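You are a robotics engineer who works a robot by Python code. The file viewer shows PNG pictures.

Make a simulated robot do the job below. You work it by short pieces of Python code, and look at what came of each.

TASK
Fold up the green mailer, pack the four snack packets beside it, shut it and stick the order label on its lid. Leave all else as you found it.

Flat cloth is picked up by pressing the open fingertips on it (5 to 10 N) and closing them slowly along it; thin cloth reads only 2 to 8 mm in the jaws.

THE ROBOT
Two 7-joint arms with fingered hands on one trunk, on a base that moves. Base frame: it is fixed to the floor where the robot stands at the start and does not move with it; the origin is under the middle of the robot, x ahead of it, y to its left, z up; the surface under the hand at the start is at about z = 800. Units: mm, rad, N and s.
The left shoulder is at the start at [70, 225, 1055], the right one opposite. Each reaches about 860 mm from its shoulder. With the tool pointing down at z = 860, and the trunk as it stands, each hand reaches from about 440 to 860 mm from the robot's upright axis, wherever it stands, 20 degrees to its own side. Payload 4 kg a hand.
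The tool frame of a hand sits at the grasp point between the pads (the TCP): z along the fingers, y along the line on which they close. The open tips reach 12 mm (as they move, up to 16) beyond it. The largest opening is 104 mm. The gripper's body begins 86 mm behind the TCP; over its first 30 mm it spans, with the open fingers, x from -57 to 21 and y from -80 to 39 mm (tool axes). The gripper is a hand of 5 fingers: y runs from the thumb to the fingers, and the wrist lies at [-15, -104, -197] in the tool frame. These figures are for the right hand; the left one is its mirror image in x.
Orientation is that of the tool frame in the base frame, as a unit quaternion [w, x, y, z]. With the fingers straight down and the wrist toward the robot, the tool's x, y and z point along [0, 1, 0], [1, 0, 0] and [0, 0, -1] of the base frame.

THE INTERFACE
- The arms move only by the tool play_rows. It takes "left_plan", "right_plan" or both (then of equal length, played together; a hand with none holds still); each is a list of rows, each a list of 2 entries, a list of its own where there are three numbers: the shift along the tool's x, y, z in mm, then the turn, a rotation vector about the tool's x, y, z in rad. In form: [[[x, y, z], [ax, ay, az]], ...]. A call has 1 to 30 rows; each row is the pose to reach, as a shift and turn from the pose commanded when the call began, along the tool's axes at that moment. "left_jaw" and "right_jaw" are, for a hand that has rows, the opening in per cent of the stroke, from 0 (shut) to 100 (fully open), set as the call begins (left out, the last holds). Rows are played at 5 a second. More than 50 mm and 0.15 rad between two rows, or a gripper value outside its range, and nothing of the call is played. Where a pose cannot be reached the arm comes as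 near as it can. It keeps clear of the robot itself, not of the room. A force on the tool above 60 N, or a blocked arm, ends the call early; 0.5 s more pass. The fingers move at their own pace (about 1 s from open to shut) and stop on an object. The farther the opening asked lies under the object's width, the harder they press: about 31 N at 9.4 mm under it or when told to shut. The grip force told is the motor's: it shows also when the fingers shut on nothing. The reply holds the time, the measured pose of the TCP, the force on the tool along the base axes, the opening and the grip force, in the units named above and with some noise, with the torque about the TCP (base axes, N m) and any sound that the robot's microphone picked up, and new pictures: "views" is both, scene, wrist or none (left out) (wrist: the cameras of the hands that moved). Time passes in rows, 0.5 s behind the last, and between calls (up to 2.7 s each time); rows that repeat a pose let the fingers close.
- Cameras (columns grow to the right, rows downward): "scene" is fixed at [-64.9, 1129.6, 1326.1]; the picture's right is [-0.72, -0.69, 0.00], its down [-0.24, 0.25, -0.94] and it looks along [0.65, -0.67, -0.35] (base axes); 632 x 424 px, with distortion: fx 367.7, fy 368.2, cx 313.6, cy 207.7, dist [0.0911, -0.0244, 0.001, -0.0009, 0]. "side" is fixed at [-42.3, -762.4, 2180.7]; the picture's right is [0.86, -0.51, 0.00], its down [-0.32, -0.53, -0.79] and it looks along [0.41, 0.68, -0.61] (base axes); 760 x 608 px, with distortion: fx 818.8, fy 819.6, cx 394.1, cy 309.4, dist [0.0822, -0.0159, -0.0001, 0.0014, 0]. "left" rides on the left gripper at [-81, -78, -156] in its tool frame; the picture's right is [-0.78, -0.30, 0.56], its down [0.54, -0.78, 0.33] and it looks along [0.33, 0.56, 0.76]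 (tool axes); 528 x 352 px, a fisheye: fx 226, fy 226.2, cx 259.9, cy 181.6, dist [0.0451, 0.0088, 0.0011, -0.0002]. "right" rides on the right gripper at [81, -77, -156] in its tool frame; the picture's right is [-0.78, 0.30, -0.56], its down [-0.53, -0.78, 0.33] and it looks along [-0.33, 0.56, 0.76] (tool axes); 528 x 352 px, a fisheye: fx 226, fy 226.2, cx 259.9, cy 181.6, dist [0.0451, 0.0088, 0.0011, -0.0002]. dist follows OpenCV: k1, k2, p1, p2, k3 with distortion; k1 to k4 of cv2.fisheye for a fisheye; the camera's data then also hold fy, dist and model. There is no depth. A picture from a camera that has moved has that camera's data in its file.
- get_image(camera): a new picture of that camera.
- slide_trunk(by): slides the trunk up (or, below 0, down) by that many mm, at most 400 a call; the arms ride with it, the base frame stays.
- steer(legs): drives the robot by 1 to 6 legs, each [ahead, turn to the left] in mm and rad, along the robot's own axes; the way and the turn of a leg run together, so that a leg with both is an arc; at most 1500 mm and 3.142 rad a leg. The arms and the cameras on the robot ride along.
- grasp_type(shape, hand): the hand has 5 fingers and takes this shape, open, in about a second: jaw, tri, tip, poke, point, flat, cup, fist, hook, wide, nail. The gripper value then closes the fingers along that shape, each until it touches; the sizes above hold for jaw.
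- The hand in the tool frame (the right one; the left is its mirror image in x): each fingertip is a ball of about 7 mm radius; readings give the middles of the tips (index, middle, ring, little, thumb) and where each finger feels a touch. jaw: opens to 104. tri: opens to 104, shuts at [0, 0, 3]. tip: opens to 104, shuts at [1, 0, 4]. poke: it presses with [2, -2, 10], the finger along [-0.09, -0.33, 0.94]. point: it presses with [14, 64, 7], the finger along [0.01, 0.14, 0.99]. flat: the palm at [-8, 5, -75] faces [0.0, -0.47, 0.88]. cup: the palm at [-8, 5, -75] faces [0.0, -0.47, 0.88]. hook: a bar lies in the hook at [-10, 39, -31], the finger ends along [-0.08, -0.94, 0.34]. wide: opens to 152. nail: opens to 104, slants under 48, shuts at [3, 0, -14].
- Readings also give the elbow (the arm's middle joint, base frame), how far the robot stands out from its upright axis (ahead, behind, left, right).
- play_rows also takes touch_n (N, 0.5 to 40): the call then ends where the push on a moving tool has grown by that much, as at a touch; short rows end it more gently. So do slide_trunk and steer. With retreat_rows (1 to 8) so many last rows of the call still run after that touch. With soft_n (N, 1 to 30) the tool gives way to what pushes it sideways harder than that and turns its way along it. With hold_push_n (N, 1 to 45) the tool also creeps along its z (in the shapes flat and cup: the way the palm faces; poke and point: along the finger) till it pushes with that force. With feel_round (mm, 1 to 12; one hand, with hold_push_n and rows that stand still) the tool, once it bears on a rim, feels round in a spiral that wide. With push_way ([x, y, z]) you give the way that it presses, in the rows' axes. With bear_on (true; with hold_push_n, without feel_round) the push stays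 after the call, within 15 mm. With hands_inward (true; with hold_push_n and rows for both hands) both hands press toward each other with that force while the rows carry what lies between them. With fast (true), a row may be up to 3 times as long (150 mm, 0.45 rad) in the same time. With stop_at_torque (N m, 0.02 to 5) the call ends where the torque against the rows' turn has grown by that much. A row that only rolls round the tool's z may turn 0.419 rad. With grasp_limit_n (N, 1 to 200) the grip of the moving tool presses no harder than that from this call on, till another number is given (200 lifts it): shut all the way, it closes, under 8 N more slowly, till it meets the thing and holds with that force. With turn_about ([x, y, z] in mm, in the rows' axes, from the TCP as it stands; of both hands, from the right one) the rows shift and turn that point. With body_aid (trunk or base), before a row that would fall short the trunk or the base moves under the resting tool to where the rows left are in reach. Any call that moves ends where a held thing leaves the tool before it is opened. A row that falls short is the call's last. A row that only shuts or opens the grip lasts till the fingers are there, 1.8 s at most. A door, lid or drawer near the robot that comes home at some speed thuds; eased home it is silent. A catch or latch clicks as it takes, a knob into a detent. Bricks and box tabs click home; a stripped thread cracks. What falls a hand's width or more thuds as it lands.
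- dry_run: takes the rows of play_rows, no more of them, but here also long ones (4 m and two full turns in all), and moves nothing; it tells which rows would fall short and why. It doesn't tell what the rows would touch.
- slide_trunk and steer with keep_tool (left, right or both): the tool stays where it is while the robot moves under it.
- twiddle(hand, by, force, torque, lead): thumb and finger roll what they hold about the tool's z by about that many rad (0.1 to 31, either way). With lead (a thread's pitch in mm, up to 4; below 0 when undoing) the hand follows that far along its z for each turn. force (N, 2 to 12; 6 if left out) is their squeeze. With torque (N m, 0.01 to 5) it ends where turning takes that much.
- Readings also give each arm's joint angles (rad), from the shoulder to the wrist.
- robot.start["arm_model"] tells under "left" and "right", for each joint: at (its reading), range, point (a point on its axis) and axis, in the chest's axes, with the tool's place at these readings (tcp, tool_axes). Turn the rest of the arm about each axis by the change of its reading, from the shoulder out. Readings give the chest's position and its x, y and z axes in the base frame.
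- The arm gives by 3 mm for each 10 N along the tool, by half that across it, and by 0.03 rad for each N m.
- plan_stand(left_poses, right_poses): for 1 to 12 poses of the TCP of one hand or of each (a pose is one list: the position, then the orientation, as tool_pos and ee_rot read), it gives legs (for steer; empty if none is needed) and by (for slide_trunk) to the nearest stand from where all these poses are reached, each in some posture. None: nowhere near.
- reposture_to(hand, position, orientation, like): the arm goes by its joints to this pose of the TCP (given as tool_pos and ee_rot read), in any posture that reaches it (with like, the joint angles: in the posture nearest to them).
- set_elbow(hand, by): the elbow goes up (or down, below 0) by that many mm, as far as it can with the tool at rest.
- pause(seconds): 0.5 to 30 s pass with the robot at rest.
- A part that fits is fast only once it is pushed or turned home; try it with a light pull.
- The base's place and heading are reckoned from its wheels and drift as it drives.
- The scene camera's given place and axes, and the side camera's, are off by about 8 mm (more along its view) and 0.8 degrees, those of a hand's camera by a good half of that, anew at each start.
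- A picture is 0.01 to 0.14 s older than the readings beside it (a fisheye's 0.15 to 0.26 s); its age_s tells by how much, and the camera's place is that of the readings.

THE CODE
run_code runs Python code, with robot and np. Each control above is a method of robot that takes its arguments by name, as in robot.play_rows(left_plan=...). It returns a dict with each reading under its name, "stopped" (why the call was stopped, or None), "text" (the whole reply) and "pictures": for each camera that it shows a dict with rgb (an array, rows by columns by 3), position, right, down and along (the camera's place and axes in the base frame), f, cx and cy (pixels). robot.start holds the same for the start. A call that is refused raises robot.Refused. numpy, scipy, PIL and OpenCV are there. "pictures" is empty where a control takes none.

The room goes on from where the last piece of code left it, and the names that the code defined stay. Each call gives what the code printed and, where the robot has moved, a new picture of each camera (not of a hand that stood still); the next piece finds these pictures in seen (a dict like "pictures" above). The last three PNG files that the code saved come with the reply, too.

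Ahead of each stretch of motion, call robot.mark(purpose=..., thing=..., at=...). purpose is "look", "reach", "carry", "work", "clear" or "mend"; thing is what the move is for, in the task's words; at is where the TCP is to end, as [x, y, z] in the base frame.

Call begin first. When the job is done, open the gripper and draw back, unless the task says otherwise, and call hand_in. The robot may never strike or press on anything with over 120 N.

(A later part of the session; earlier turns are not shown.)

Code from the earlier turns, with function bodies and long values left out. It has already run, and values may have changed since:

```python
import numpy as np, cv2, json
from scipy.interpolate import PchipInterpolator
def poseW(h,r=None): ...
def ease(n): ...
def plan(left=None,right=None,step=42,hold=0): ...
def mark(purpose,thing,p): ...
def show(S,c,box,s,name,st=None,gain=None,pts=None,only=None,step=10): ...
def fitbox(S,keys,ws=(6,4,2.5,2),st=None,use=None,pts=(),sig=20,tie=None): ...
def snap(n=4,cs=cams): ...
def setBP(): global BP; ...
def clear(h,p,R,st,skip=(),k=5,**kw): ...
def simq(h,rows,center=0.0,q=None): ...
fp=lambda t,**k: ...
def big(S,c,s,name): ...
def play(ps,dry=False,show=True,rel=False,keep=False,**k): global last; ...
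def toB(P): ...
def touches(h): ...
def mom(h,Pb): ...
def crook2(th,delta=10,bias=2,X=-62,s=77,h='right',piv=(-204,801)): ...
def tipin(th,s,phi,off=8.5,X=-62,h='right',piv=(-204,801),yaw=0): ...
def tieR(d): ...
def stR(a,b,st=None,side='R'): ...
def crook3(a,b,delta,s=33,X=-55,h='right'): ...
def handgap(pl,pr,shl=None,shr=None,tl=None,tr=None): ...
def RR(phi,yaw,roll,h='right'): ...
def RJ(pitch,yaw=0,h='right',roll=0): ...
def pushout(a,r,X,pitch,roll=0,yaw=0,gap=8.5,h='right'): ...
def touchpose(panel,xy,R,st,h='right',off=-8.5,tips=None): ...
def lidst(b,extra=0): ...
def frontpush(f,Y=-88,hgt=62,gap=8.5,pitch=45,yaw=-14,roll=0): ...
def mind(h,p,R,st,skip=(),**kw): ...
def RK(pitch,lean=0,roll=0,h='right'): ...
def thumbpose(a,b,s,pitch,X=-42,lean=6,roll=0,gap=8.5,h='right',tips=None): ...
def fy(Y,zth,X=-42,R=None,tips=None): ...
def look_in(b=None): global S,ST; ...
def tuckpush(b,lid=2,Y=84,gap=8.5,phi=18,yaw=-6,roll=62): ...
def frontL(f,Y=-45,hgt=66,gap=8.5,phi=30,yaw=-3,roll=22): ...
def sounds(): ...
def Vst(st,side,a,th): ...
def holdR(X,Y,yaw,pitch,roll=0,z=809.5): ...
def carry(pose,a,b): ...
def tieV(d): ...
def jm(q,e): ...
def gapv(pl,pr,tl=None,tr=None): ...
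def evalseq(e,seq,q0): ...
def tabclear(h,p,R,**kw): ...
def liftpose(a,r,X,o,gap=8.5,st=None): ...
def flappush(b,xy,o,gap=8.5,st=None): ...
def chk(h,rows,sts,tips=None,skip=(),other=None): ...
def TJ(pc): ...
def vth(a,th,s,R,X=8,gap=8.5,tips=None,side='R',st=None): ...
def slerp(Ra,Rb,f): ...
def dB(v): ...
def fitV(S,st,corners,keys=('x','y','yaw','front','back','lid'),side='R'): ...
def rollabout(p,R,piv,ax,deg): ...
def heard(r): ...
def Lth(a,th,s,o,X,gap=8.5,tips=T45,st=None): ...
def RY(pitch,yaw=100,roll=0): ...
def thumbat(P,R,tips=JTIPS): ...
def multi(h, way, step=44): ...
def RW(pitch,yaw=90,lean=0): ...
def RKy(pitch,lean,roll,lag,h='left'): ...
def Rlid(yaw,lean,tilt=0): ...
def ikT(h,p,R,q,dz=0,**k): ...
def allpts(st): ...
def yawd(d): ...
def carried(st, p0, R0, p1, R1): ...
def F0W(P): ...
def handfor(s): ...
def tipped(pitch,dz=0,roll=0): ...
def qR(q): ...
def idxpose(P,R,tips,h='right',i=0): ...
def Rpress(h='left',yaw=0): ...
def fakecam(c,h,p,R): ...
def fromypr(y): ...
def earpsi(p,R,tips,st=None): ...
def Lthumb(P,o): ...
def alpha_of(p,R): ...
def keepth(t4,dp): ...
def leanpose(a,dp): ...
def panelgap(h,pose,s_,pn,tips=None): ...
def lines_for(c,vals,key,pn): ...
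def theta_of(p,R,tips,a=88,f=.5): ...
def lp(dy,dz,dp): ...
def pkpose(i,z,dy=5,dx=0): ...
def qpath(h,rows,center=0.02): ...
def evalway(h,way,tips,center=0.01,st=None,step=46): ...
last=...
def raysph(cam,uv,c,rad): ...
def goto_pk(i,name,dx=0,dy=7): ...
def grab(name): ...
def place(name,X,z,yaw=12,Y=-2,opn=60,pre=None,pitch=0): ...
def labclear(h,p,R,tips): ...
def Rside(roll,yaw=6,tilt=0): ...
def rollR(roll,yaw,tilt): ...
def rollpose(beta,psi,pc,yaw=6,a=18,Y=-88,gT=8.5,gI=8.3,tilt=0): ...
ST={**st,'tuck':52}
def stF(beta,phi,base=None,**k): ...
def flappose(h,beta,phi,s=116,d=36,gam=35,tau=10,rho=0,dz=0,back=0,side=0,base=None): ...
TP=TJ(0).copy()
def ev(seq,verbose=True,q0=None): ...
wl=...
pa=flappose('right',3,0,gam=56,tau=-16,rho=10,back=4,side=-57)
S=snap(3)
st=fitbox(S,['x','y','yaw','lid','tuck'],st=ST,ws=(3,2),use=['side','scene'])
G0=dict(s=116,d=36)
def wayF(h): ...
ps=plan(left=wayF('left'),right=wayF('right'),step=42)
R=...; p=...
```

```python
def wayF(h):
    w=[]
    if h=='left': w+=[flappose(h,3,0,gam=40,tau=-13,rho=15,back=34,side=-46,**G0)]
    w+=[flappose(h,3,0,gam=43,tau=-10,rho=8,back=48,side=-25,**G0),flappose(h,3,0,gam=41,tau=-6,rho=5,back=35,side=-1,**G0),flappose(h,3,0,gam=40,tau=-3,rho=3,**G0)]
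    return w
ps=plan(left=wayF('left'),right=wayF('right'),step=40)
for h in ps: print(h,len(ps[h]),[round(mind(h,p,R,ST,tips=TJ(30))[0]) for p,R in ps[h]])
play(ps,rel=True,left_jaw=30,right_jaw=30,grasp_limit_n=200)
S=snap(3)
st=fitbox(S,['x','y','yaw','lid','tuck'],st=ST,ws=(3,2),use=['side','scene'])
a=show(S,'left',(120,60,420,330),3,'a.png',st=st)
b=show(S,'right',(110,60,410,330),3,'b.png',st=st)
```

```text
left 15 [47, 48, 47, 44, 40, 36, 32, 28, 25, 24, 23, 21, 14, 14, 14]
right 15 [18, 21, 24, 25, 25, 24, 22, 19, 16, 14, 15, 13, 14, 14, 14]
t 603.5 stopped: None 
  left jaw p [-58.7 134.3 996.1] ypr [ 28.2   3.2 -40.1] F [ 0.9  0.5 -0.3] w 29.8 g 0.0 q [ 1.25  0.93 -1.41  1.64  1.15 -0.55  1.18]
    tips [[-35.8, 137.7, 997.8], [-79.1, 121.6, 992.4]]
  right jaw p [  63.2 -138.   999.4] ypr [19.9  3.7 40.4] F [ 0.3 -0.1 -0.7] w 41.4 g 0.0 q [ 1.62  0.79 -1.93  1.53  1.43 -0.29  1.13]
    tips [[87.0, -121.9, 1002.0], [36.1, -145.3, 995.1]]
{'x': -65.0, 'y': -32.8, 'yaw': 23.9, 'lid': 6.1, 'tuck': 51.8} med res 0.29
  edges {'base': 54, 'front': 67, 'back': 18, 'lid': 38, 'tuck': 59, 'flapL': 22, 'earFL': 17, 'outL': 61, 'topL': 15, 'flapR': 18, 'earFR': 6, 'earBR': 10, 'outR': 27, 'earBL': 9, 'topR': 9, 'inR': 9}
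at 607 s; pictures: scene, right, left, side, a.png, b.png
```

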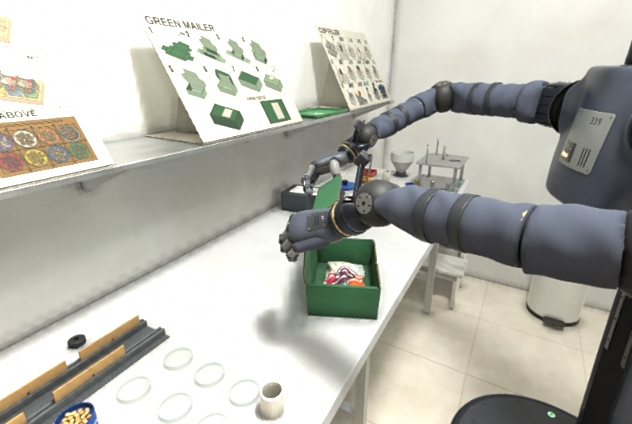

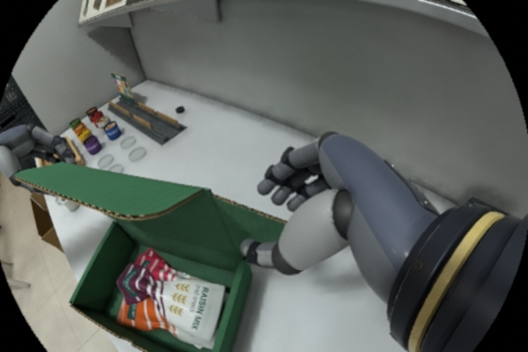

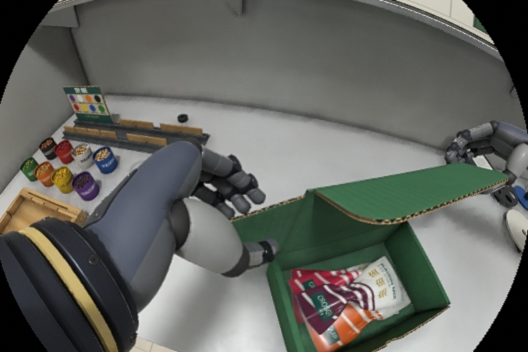

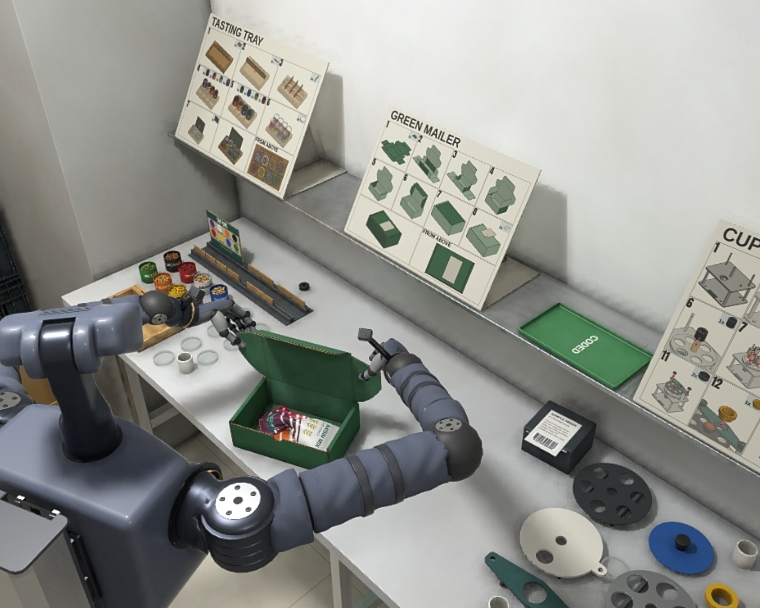

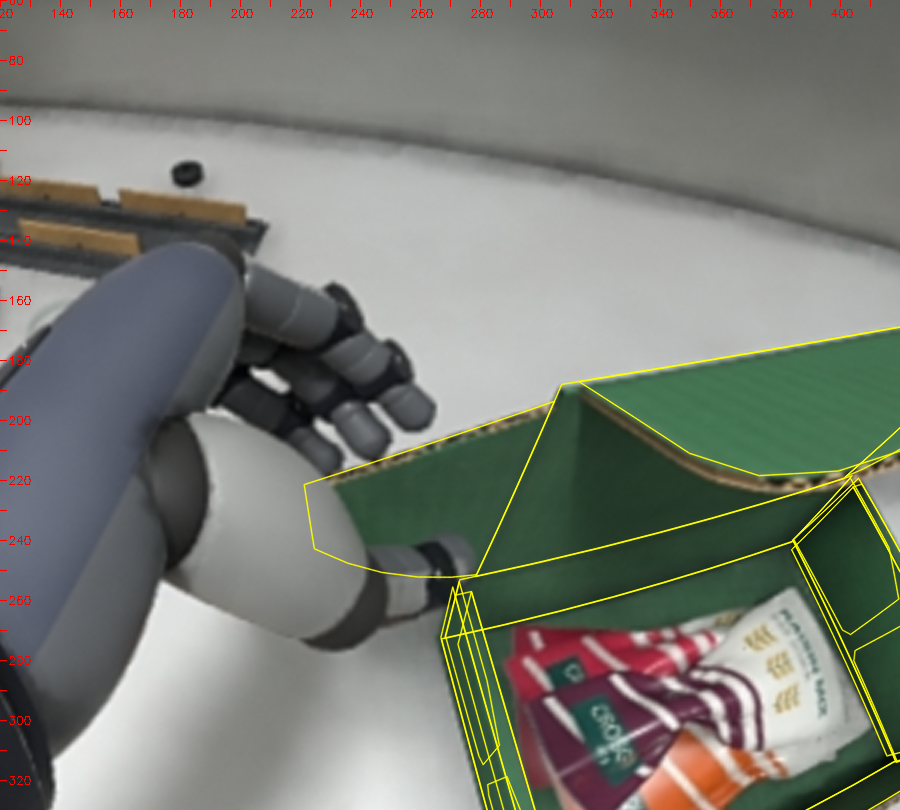

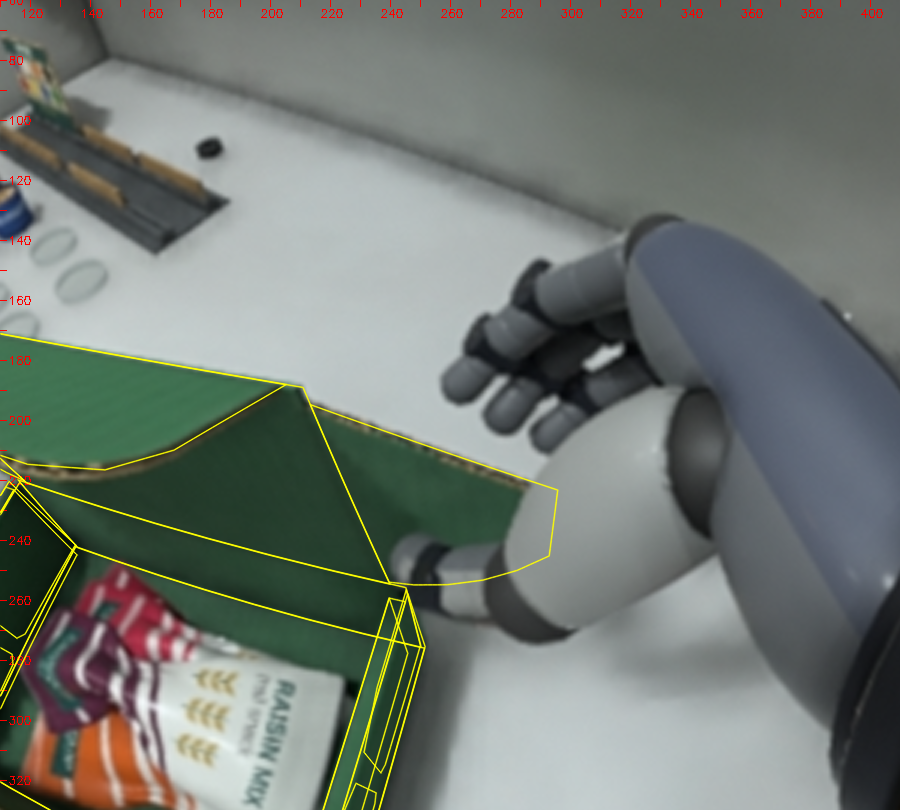

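```python
ST.update({k:float(st[k]) for k in('lid','tuck')})
def foldway(h,keys,n,base=None):
    K=np.array(keys,float);x=np.r_[0,np.cumsum(np.hypot(np.diff(K[:,0]),np.diff(K[:,1])))];I=PchipInterpolator(x,K)
    out=[];ss=[]
    for f in ease(n):
        b,ph,g,t,r,dz=I(f*x[-1]);out.append(flappose(h,b,ph,gam=g,tau=t,rho=r,dz=dz,base=base,**G0));ss.append(stF(b,ph,base))
    return out,ss
KF=[(3,0,40,-3,3,0),(4,25,40,2,10,-1.5),(5,60,40,13,6,-2),(7,100,40,24,-2,-2.5),(25,100,39,24,-2,-3),(44,98,37,24,-2,-3)]
W_={h:foldway(h,KF,26) for h in('left','right')}
Q_={h:simq(h,W_[h][0],center=0.01) for h in W_}
for i in range(26):
    s=W_['right'][1][i]
    print(i,'b %.0f phi %.0f'%(s['lid']-3,s['flapR']),Q_['left'][i][0].round(2),Q_['right'][i][0].round(2),'e %.0f %.0f'%(Q_['left'][i][1],Q_['right'][i][1]),'gap %.0f'%gapv(W_['left'][0][i],W_['right'][0][i],TP,TP),clear('right',*W_['right'][0][i],s,tips=TP,k=4,skip=('tip0','tip1','tip2','thtip')))
play({h:W_[h][0] for h in W_},dry=True,rel=True);
```

```text
0 b 3 phi 3 [ 1.24  0.93 -1.39  1.67  1.04 -0.59  1.33] [ 1.59  0.8  -1.89  1.56  1.23 -0.35  1.35] e 0 0 gap 272 f1/flapR 1 tip3/flapR 5 th/flapR 6 f0/flapR 9
1 b 3 phi 8 [ 1.21  0.93 -1.35  1.72  0.89 -0.68  1.53] [ 1.54  0.81 -1.8   1.62  1.01 -0.47  1.6 ] e 0 0 gap 273 f1/flapR 1 tip3/flapR 4 th/flapR 6 f0/flapR 9
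2 b 4 phi 13 [ 1.18  0.91 -1.32  1.78  0.77 -0.8   1.72] [ 1.49  0.82 -1.73  1.67  0.87 -0.6   1.8 ] e 0 0 gap 273 f1/flapR 1 tip3/flapR 4 th/flapR 6 f2/flapR 8
3 b 4 phi 19 [ 1.16  0.9  -1.29  1.82  0.69 -0.9   1.86] [ 1.46  0.81 -1.68  1.72  0.78 -0.72  1.95] e 0 0 gap 266 f1/flapR 1 tip3/flapR 3 th/flapR 6 f2/flapR 8
4 b 4 phi 24 [ 1.14  0.88 -1.27  1.85  0.63 -1.    1.98] [ 1.43  0.8  -1.64  1.76  0.71 -0.82  2.07] e 0 0 gap 255 f1/flapR 2 tip3/flapR 3 th/flapR 5 f2/flapR 8
5 b 4 phi 30 [ 1.12  0.86 -1.26  1.88  0.58 -1.09  2.08] [ 1.4   0.79 -1.61  1.79  0.67 -0.92  2.16] e 0 0 gap 244 f1/flapR 2 tip3/flapR 3 th/flapR 5 f2/flapR 8
6 b 4 phi 36 [ 1.11  0.84 -1.24  1.9   0.55 -1.17  2.16] [ 1.38  0.78 -1.58  1.81  0.64 -1.    2.24] e 0 0 gap 235 f1/flapR 3 tip3/flapR 4 th/flapR 4 f2/flapR 9
7 b 5 phi 41 [ 1.09  0.82 -1.23  1.91  0.52 -1.24  2.23] [ 1.36  0.76 -1.55  1.83  0.61 -1.08  2.32] e 0 0 gap 227 f1/flapR 3 th/flapR 4 tip3/flapR 4 f2/flapR 10
8 b 5 phi 47 [ 1.08  0.79 -1.22  1.93  0.49 -1.31  2.3 ] [ 1.33  0.74 -1.53  1.85  0.59 -1.15  2.38] e 0 0 gap 219 th/flapR 3 f1/flapR 4 tip3/flapR 4 f2/flapR 11
9 b 5 phi 52 [ 1.06  0.76 -1.2   1.93  0.47 -1.37  2.36] [ 1.31  0.72 -1.5   1.86  0.57 -1.22  2.45] e 0 0 gap 212 th/flapR 2 tip3/flapR 5 f1/flapR 5 f0/flapR 12
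10 b 5 phi 58 [ 1.05  0.73 -1.19  1.94  0.44 -1.44  2.42] [ 1.29  0.7  -1.48  1.87  0.54 -1.29  2.51] e 0 0 gap 204 th/flapR 2 tip3/flapR 5 f1/flapR 6 f0/flapR 12
11 b 5 phi 64 [ 1.03  0.7  -1.18  1.94  0.41 -1.51  2.49] [ 1.26  0.67 -1.45  1.87  0.52 -1.36  2.58] e 0 0 gap 191 th/flapR 2 tip3/flapR 6 f1/flapR 6 f0/flapR 12
12 b 5 phi 71 [ 1.02  0.65 -1.16  1.94  0.37 -1.59  2.56] [ 1.24  0.63 -1.43  1.87  0.49 -1.45  2.65] e 0 0 gap 162 th/flapR 1 tip3/flapR 7 f1/flapR 7 f0/flapR 13
13 b 6 phi 78 [ 1.    0.6  -1.15  1.93  0.33 -1.67  2.63] [ 1.21  0.58 -1.4   1.87  0.45 -1.53  2.73] e 0 0 gap 130 th/flapR 0 tip3/flapR 8 f1/flapR 8 f0/flapR 13
14 b 6 phi 85 [ 0.98  0.55 -1.14  1.92  0.28 -1.74  2.7 ] [ 1.18  0.54 -1.37  1.85  0.42 -1.61  2.79] e 0 0 gap 98 th/flapR -0 tip3/flapR 8 f1/flapR 8 f0/flapR 13
15 b 6 phi 92 [ 0.96  0.5  -1.12  1.9   0.23 -1.81  2.75] [ 1.15  0.49 -1.35  1.84  0.38 -1.68  2.85] e 0 0 gap 70 th/flapR -1 f1/flapR 9 tip3/flapR 9 f0/flapR 13
16 b 6 phi 97 [ 0.94  0.46 -1.11  1.88  0.19 -1.85  2.78] [ 1.13  0.46 -1.32  1.82  0.34 -1.74  2.88] e 0 0 gap 47 th/flapR -1 f1/flapR 10 tip3/flapR 10 f0/flapR 14
17 b 7 phi 100 [ 0.92  0.43 -1.09  1.87  0.15 -1.87  2.79] [ 1.1   0.43 -1.3   1.82  0.3  -1.77  2.9 ] e 0 0 gap 35 th/flapR -1 f1/flapR 10 tip3/flapR 10 f0/flapR 14
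18 b 8 phi 100 [ 0.89  0.43 -1.08  1.88  0.1  -1.87  2.79] [ 1.07  0.43 -1.28  1.83  0.26 -1.77  2.9 ] e 0 0 gap 33 th/flapR -2 f1/flapR 10 tip3/flapR 11 f0/flapR 14
19 b 13 phi 100 [ 0.83  0.44 -1.1   1.93 -0.03 -1.85  2.83] [ 1.    0.45 -1.3   1.88  0.13 -1.76  2.94] e 0 0 gap 33 th/flapR -2 f1/flapR 10 tip3/flapR 11 f0/flapR 14
20 b 20 phi 100 [ 0.74  0.46 -1.13  1.97 -0.2  -1.8   2.88] [ 0.92  0.46 -1.32  1.93 -0.06 -1.74  3.  ] e 0 0 gap 33 th/flapR -1 f1/flapR 10 tip3/flapR 11 f0/flapR 14
21 b 27 phi 100 [ 0.66  0.46 -1.15  1.98 -0.37 -1.75  2.93] [ 0.79  0.46 -1.29  1.94 -0.27 -1.7   3.  ] e 0 0 gap 34 th/flapR -1 f1/flapR 10 tip3/flapR 11 f0/flapR 14
22 b 32 phi 100 [ 0.58  0.47 -1.15  1.97 -0.53 -1.69  2.97] [ 0.66  0.46 -1.24  1.94 -0.46 -1.63  3.  ] e 0 0 gap 37 th/flapR -1 f1/flapR 10 tip3/flapR 11 f0/flapR 14
23 b 38 phi 99 [ 0.47  0.45 -1.12  1.95 -0.69 -1.6   3.  ] [ 0.52  0.44 -1.16  1.91 -0.65 -1.53  3.  ] e 0 0 gap 41 th/flapR -1 f1/flapR 10 tip3/flapR 12 f0/flapR 14
24 b 42 phi 98 [ 0.35  0.42 -1.04  1.92 -0.85 -1.49  3.  ] [ 0.4   0.41 -1.08  1.89 -0.81 -1.42  3.  ] e 1 0 gap 46 th/flapR -0 tip3/outR 10 tip3/topR 10 f1/flapR 10
25 b 44 phi 98 [ 0.28  0.39 -0.97  1.9  -0.94 -1.42  3.  ] [ 0.33  0.38 -1.02  1.87 -0.9  -1.35  3.  ] e 0 0 gap 48 th/flapR -0 tip3/topR 5 tip3/outR 5 tip3/inR 6
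26 rows: every row is in reach
at 609 s; pictures: scene, side
```

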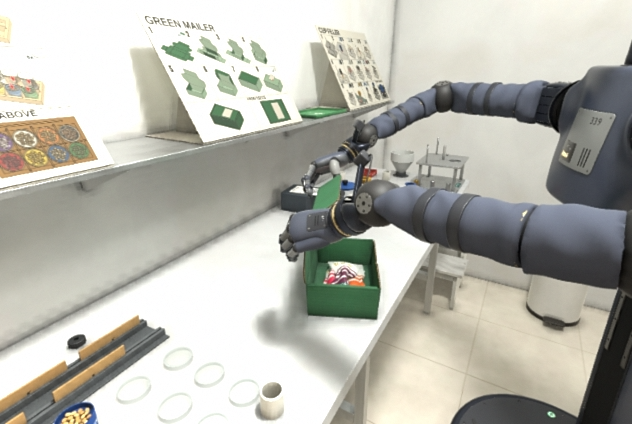

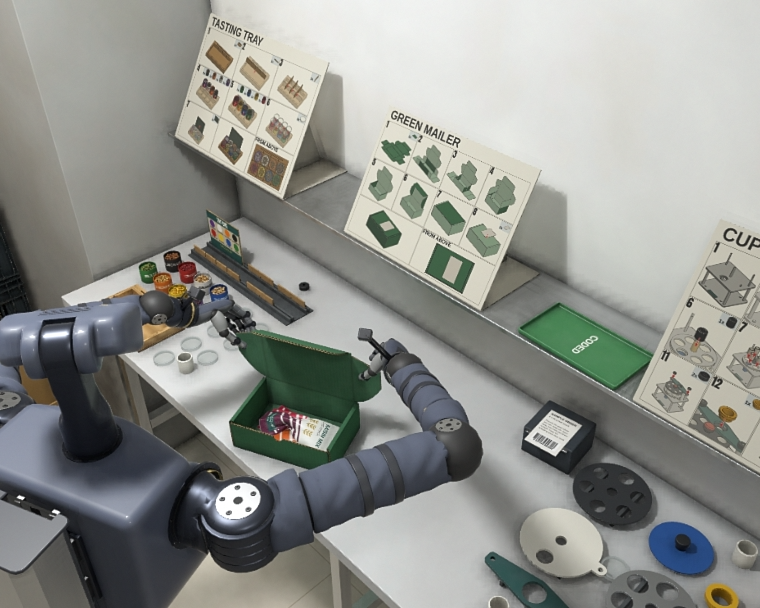

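```python
g={h:flappose(h,3,0,gam=40,tau=-3,rho=3,**G0) for h in('left','right')}
mark('work','green mailer: side flaps of the lid',flappose('right',7,100,gam=40,tau=24,rho=-2,**G0)[0])
play({h:[g[h]]*4 for h in g},rel=True,left_jaw=0,right_jaw=0,grasp_limit_n=24)
for h in g: print(h,touches(h),last[h+'_fingertips'])
S=snap(3)
st=fitbox(S,['x','y','yaw','lid','flapL','flapR'],st=ST,ws=(4,3,2))
a=show(S,'left',(120,60,420,330),3,'a.png',st=st)
b=show(S,'right',(110,60,410,330),3,'b.png',st=st)
```

```text
t 610.6 stopped: None {'left_mean force': [-0.19, 0.11, 0.07], 'left_touch': [[-6.5, 0.0, 4.9], [12.4, 0.8, 3.1], [27.6, 2.1, -0.5], None, [-0.1, -2.9, 3.4]], 'right_mean force': [-0.24, -0.02, 0.02]}
  left jaw p [-57.1 136.5 996.2] ypr [ 28.2   3.2 -40.1] F [-0.8  0.7  1.1] w 0.0 g 7.8 q [ 1.26  0.93 -1.41  1.63  1.16 -0.55  1.18]
    tips [[-48.0, 132.3, 996.8], [-63.7, 130.2, 993.5]]
  right jaw p [  64.1 -139.4  999.8] ypr [19.9  3.3 40.3] F [-0.1  0.4  0.9] w 13.8 g 0.0 q [ 1.62  0.78 -1.93  1.52  1.46 -0.3   1.11]
    tips [[72.4, -128.9, 1000.8], [47.4, -143.1, 996.2]]
left {0: [76.4, 142.7, 996.6], 1: [76.7, 158.4, 985.9], 2: [77.3, 172.4, 979.0], 4: [73.3, 148.4, 993.5]} [[-6.3, 6.0, 5.0], [11.6, 6.5, 3.3], [28.0, 8.1, 1.1], [42.5, 8.6, -11.6], [-0.5, -8.9, 3.3]]
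right {} [[5.6, 11.4, 4.3], [-11.7, 12.2, 4.2], [-27.7, 9.3, 1.3], [-43.3, 15.0, -12.3], [0.0, -17.2, 3.4]]
{'x': -66.6, 'y': -33.7, 'yaw': 24.0, 'lid': 4.1, 'flapL': 4.1, 'flapR': 5.5} med res 0.37
  edges {'base': 66, 'front': 82, 'back': 32, 'lid': 88, 'tuck': 124, 'flapL': 30, 'earFL': 19, 'outL': 103, 'topL': 34, 'flapR': 29, 'earFR': 4, 'earBR': 18, 'outR': 53, 'earBL': 12, 'topR': 27, 'inR': 9}
at 612 s; pictures: scene, right, left, side, a.png, b.png
```

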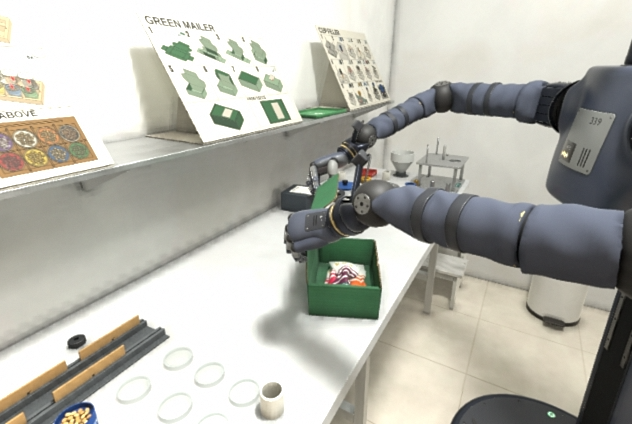

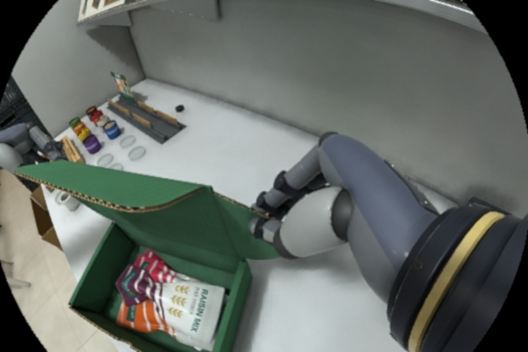

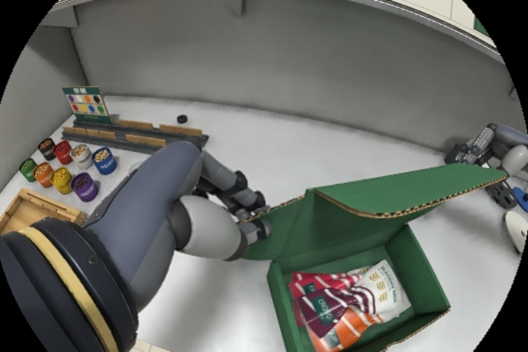

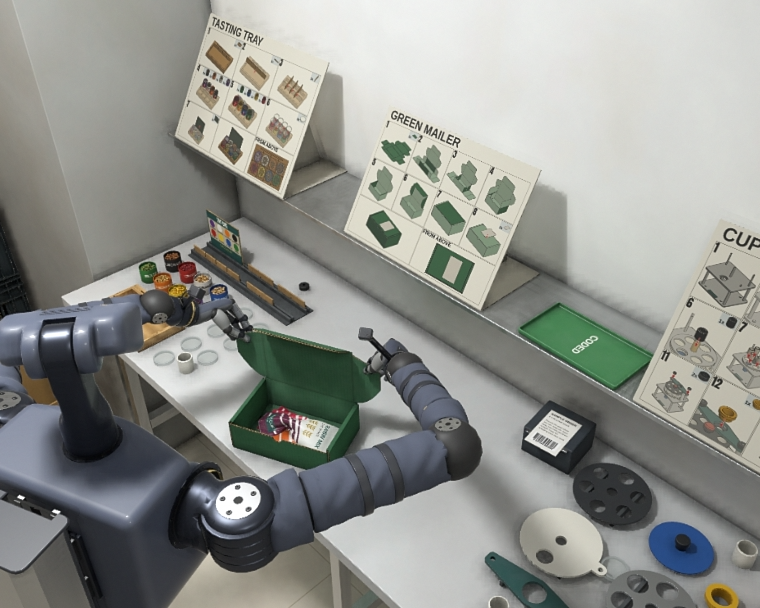

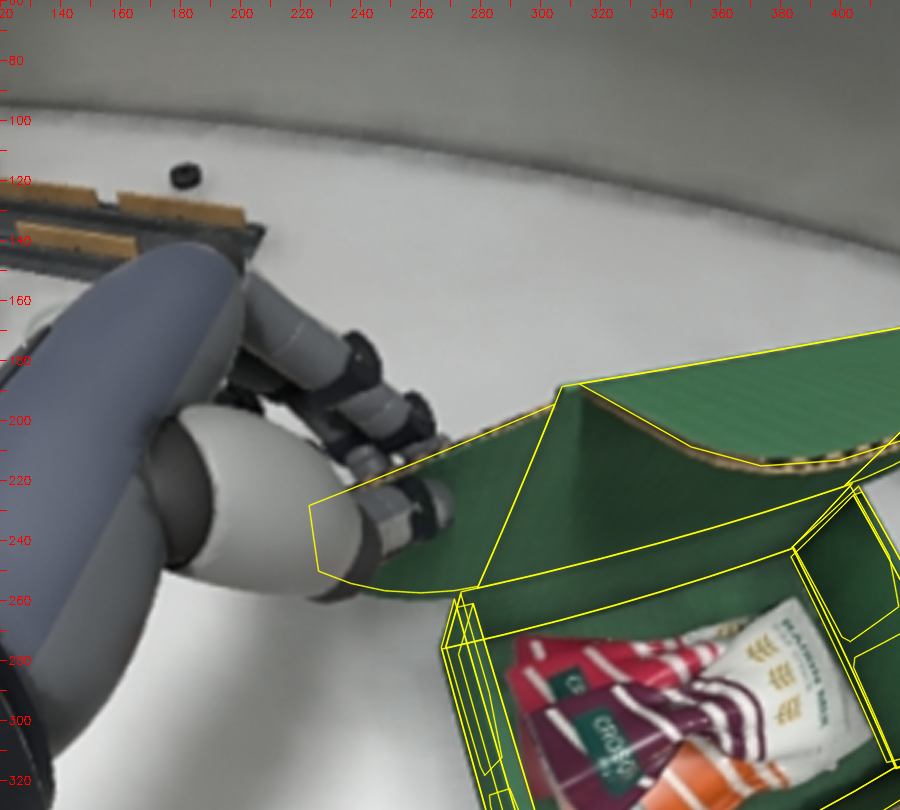

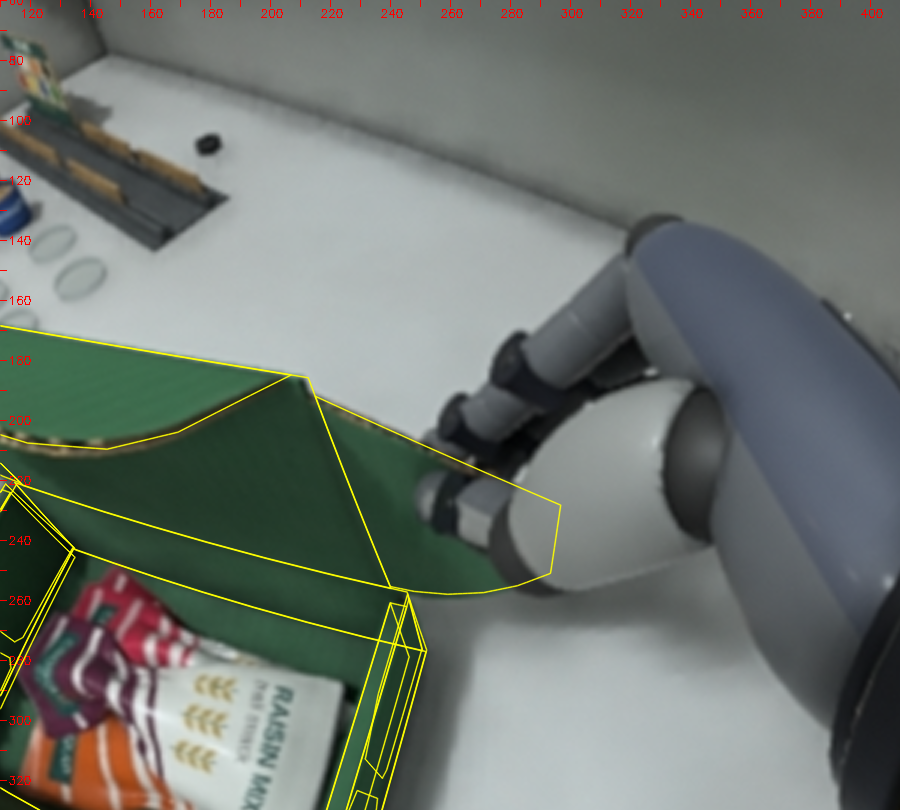

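```python
KF1=[(3,0,40,-3,3,0),(3,25,40,2,10,-1.5),(4,50,40,10,7,-2)]
ps={h:foldway(h,KF1,11)[0] for h in('left','right')}
play(ps,keep=True)
for h in g: print(h,touches(h),last[h+'_fingertips'],last[h+'_contact_torque'] if h+'_contact_torque' in last else '')
S=snap(3)
st=fitbox(S,['x','y','yaw','lid','flapL','flapR'],st=stF(4,48),ws=(6,4,3,2))
a=show(S,'left',(120,60,420,330),3,'a.png',st=st)
b=show(S,'right',(110,60,410,330),3,'b.png',st=st)
c=show(S,'side',(200,300,420,480),4,'c.png',st=st)
```

```text
t 614.8 stopped: None {'left_touch': [[-7.1, -0.9, 5.0], [11.3, 0.4, 4.7], [28.0, 1.7, 0.9], None, [0.0, -3.8, 1.7]], 'right_touch': [[4.5, -2.2, 3.8], [-11.3, -1.4, 3.8], [-29.1, 1.0, 1.6], None, [0.1, -4.4, 2.0]]}
  left jaw p [-79.5 112.1 996.4] ypr [ 72.7  -9.4 -42.5] F [0.7 2.  3.9] w 0.0 g 24.0 q [ 1.14  0.79 -1.28  1.92  0.52 -1.32  2.36]
    tips [[-71.2, 112.7, 997.1], [-80.2, 103.5, 995.7]]
  right jaw p [  31.  -139.4  996.8] ypr [-24.4  -9.1  42.4] F [-0.5 -1.5  3.4] w 0.0 g 23.7 q [ 1.48  0.72 -1.7   1.84  0.63 -1.12  2.51]
    tips [[35.5, -133.6, 996.7], [21.8, -134.4, 995.9]]
left {0: [51.4, 131.4, 997.6], 1: [40.6, 140.0, 985.4], 2: [29.4, 149.7, 976.8], 4: [43.7, 133.9, 995.8]} [[-6.5, 2.9, 4.4], [9.9, 5.6, 2.6], [27.7, 7.3, 0.3], [41.5, 2.2, -13.0], [0.0, -8.2, 2.8]] 
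right {0: [46.9, -131.6, 997.4], 1: [37.6, -138.7, 986.7], 2: [27.1, -149.0, 976.1], 4: [42.0, -132.8, 996.1]} [[5.4, 1.7, 4.7], [-11.1, 4.2, 3.0], [-27.8, 5.4, -0.1], [-41.7, 1.6, -11.9], [-1.2, -10.2, 2.4]] 
{'x': -68.2, 'y': -34.0, 'yaw': 24.0, 'lid': 5.8, 'flapL': 54.9, 'flapR': 50.2} med res 0.30
  edges {'base': 63, 'front': 75, 'back': 17, 'lid': 112, 'tuck': 109, 'flapL': 35, 'earFL': 17, 'outL': 76, 'topL': 28, 'earFR': 18, 'earBR': 3, 'outR': 28, 'earBL': 9, 'flapR': 9, 'topR': 12, 'inR': 3}
at 615 s; pictures: scene, right, left, side, a.png, b.png, c.png
```

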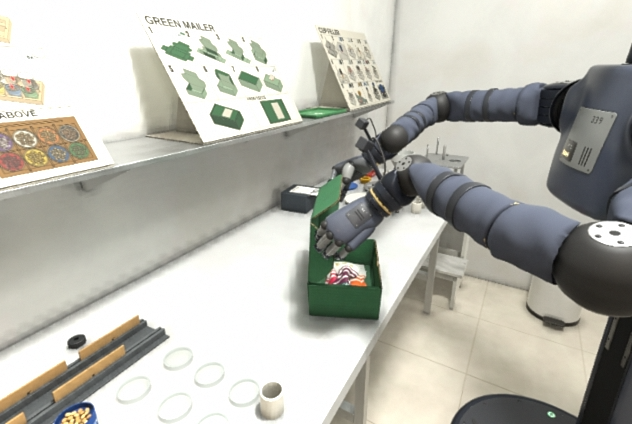

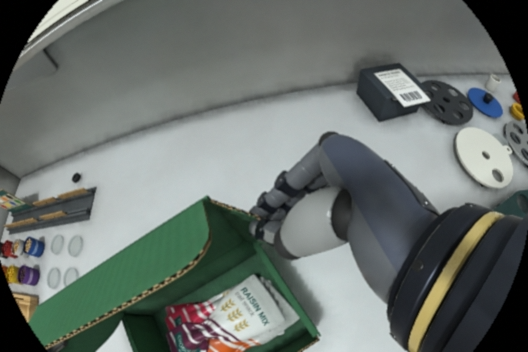

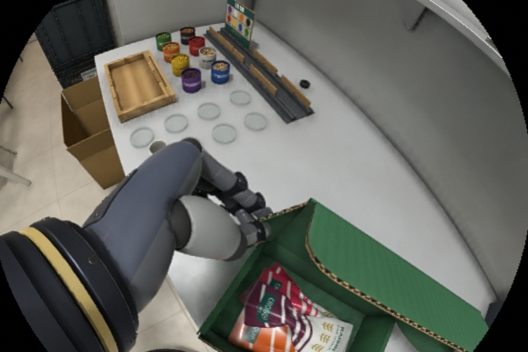

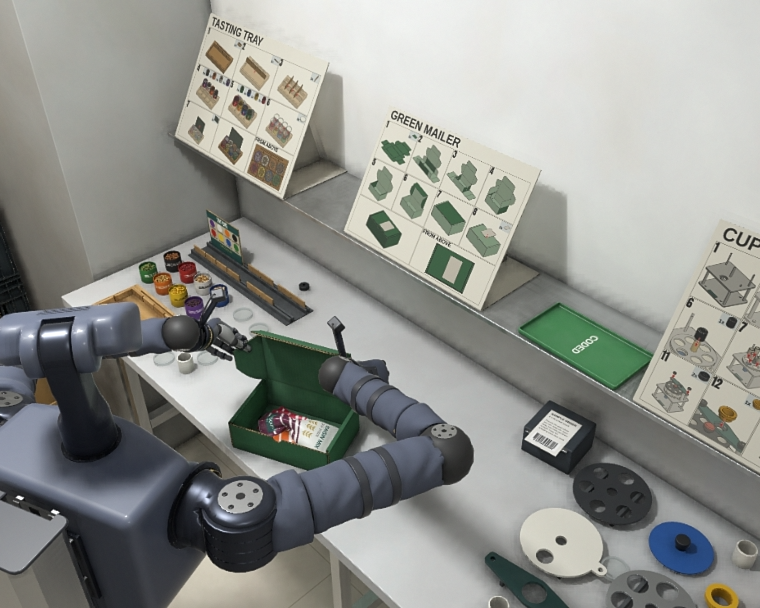

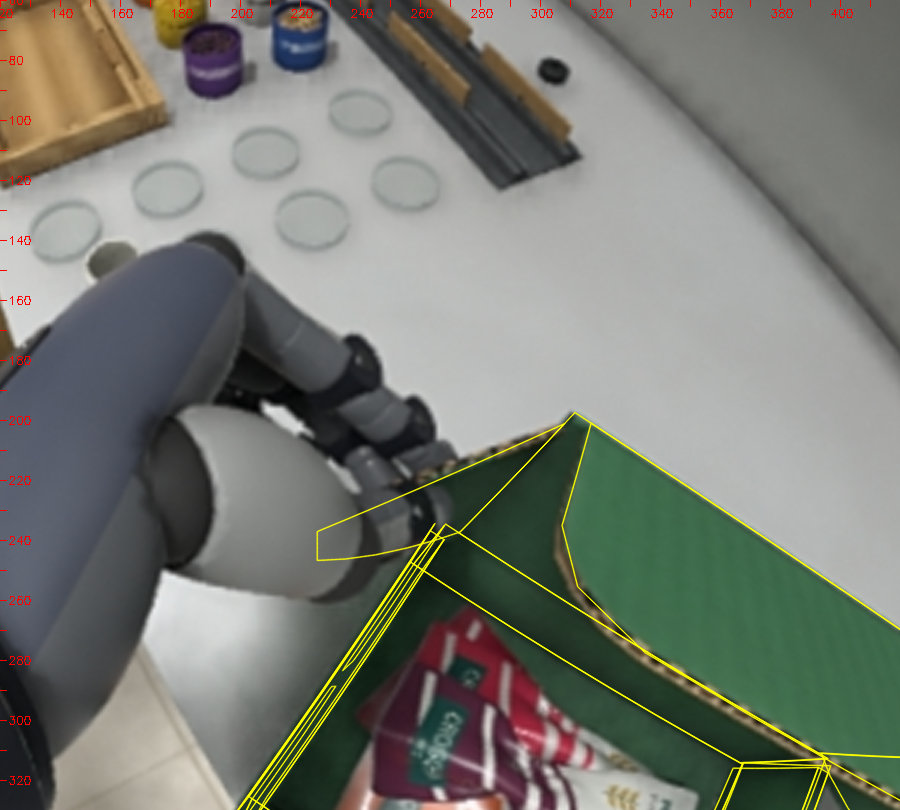

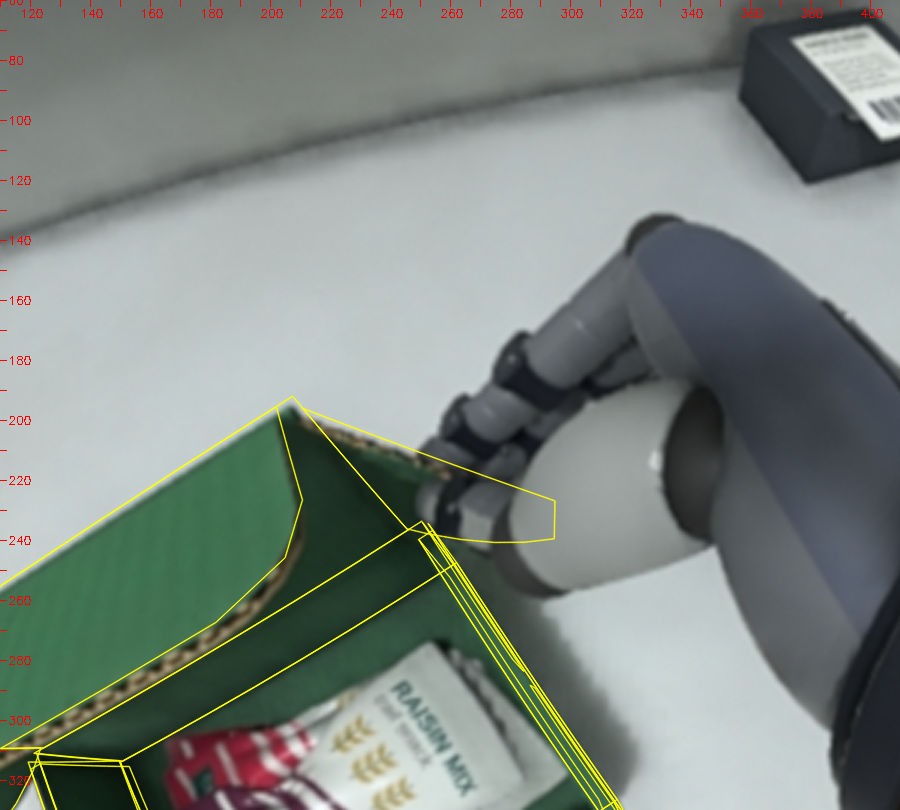

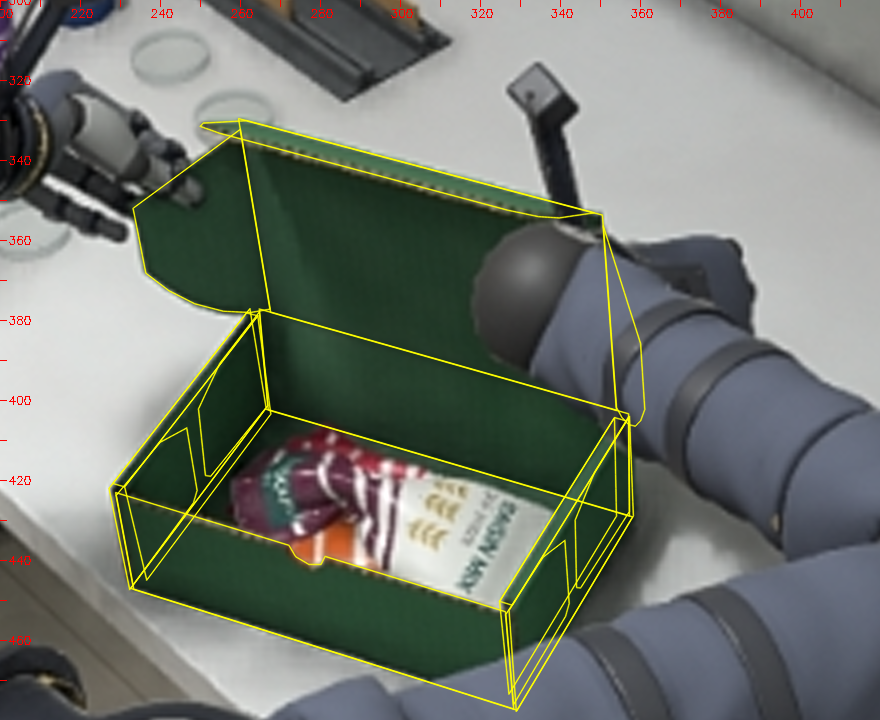

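```python
KF2=[(4,50,40,10,7,-2),(5,75,40,17,3,-2.3),(6,97,40,23,-2,-2.5)]
ps={h:foldway(h,KF2,8)[0] for h in('left','right')}
for h in ps: print([q.round(2) for q,e,p in simq(h,ps[h],center=.01)][-1])
play(ps,keep=True)
for h in g: print(h,touches(h),last[h+'_fingertips'])
S=snap(3)
st=fitbox(S,['x','y','yaw','lid','flapL','flapR'],st={**st,'flapL':100,'flapR':100,'lid':8},ws=(6,4,3,2))
a=show(S,'left',(120,60,420,330),3,'a.png',st=st)
b=show(S,'right',(110,60,410,330),3,'b.png',st=st)
c=show(S,'side',(200,300,420,480),4,'c.png',st=st)
```

```text
[ 0.97  0.47 -1.16  1.87  0.21 -1.84  2.81]
[ 1.21  0.46 -1.43  1.81  0.4  -1.7   2.96]
t 616.9 stopped: None {'left_touch': [[-6.9, 1.6, 6.3], [12.2, 1.6, 7.2], [27.9, 1.3, 1.9], None, [-0.7, -5.2, -1.5]], 'right_touch': [[4.3, -0.3, 4.8], [-12.8, -0.2, 8.1], [-27.3, -0.9, 1.3], None, [-0.3, -5.8, -2.2]]}
  left jaw p [-81.3  82.9 993. ] ypr [103.3 -14.6 -49. ] F [-1.7  4.3  0.6] w 0.0 g 23.4 q [ 1.07  0.5  -1.25  1.88  0.3  -1.84  2.9 ]
    tips [[-74.5, 89.2, 994.3], [-77.3, 75.3, 993.3]]
  right jaw p [   8.5 -119.9  994.4] ypr [-55.3 -14.2  48.9] F [ 0.6 -4.8  3.5] w 0.0 g 24.4 q [ 1.2   0.46 -1.4   1.82  0.39 -1.74  2.94]
    tips [[16.3, -119.0, 994.5], [4.0, -109.8, 994.7]]
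left {0: [41.4, 111.8, 993.6], 1: [29.1, 110.3, 979.1], 2: [14.6, 110.6, 971.1], 4: [30.4, 107.3, 995.8]} [[-7.1, 4.0, 4.5], [11.0, 5.9, 3.0], [26.7, 5.3, -0.4], [41.5, 2.2, -13.0], [0.0, -8.2, 2.8]]
right {0: [37.7, -108.7, 994.6], 1: [28.4, -106.7, 979.9], 2: [13.6, -107.2, 973.8], 4: [28.6, -105.2, 997.0]} [[5.3, 3.6, 4.5], [-11.1, 4.2, 3.0], [-26.3, 3.4, -1.7], [-41.7, 1.6, -11.9], [-0.5, -10.6, 3.1]]
{'x': -64.0, 'y': -32.9, 'yaw': 24.8, 'lid': 8.6, 'flapL': 91.9, 'flapR': 92.6} med res 0.26
  edges {'base': 49, 'front': 74, 'lid': 87, 'tuck': 89, 'flapL': 32, 'earFL': 17, 'outL': 60, 'topL': 15, 'flapR': 12, 'outR': 3, 'back': 21, 'earBL': 10, 'topR': 1}
at 617 s; pictures: scene, right, left, side, a.png, b.png, c.png
```

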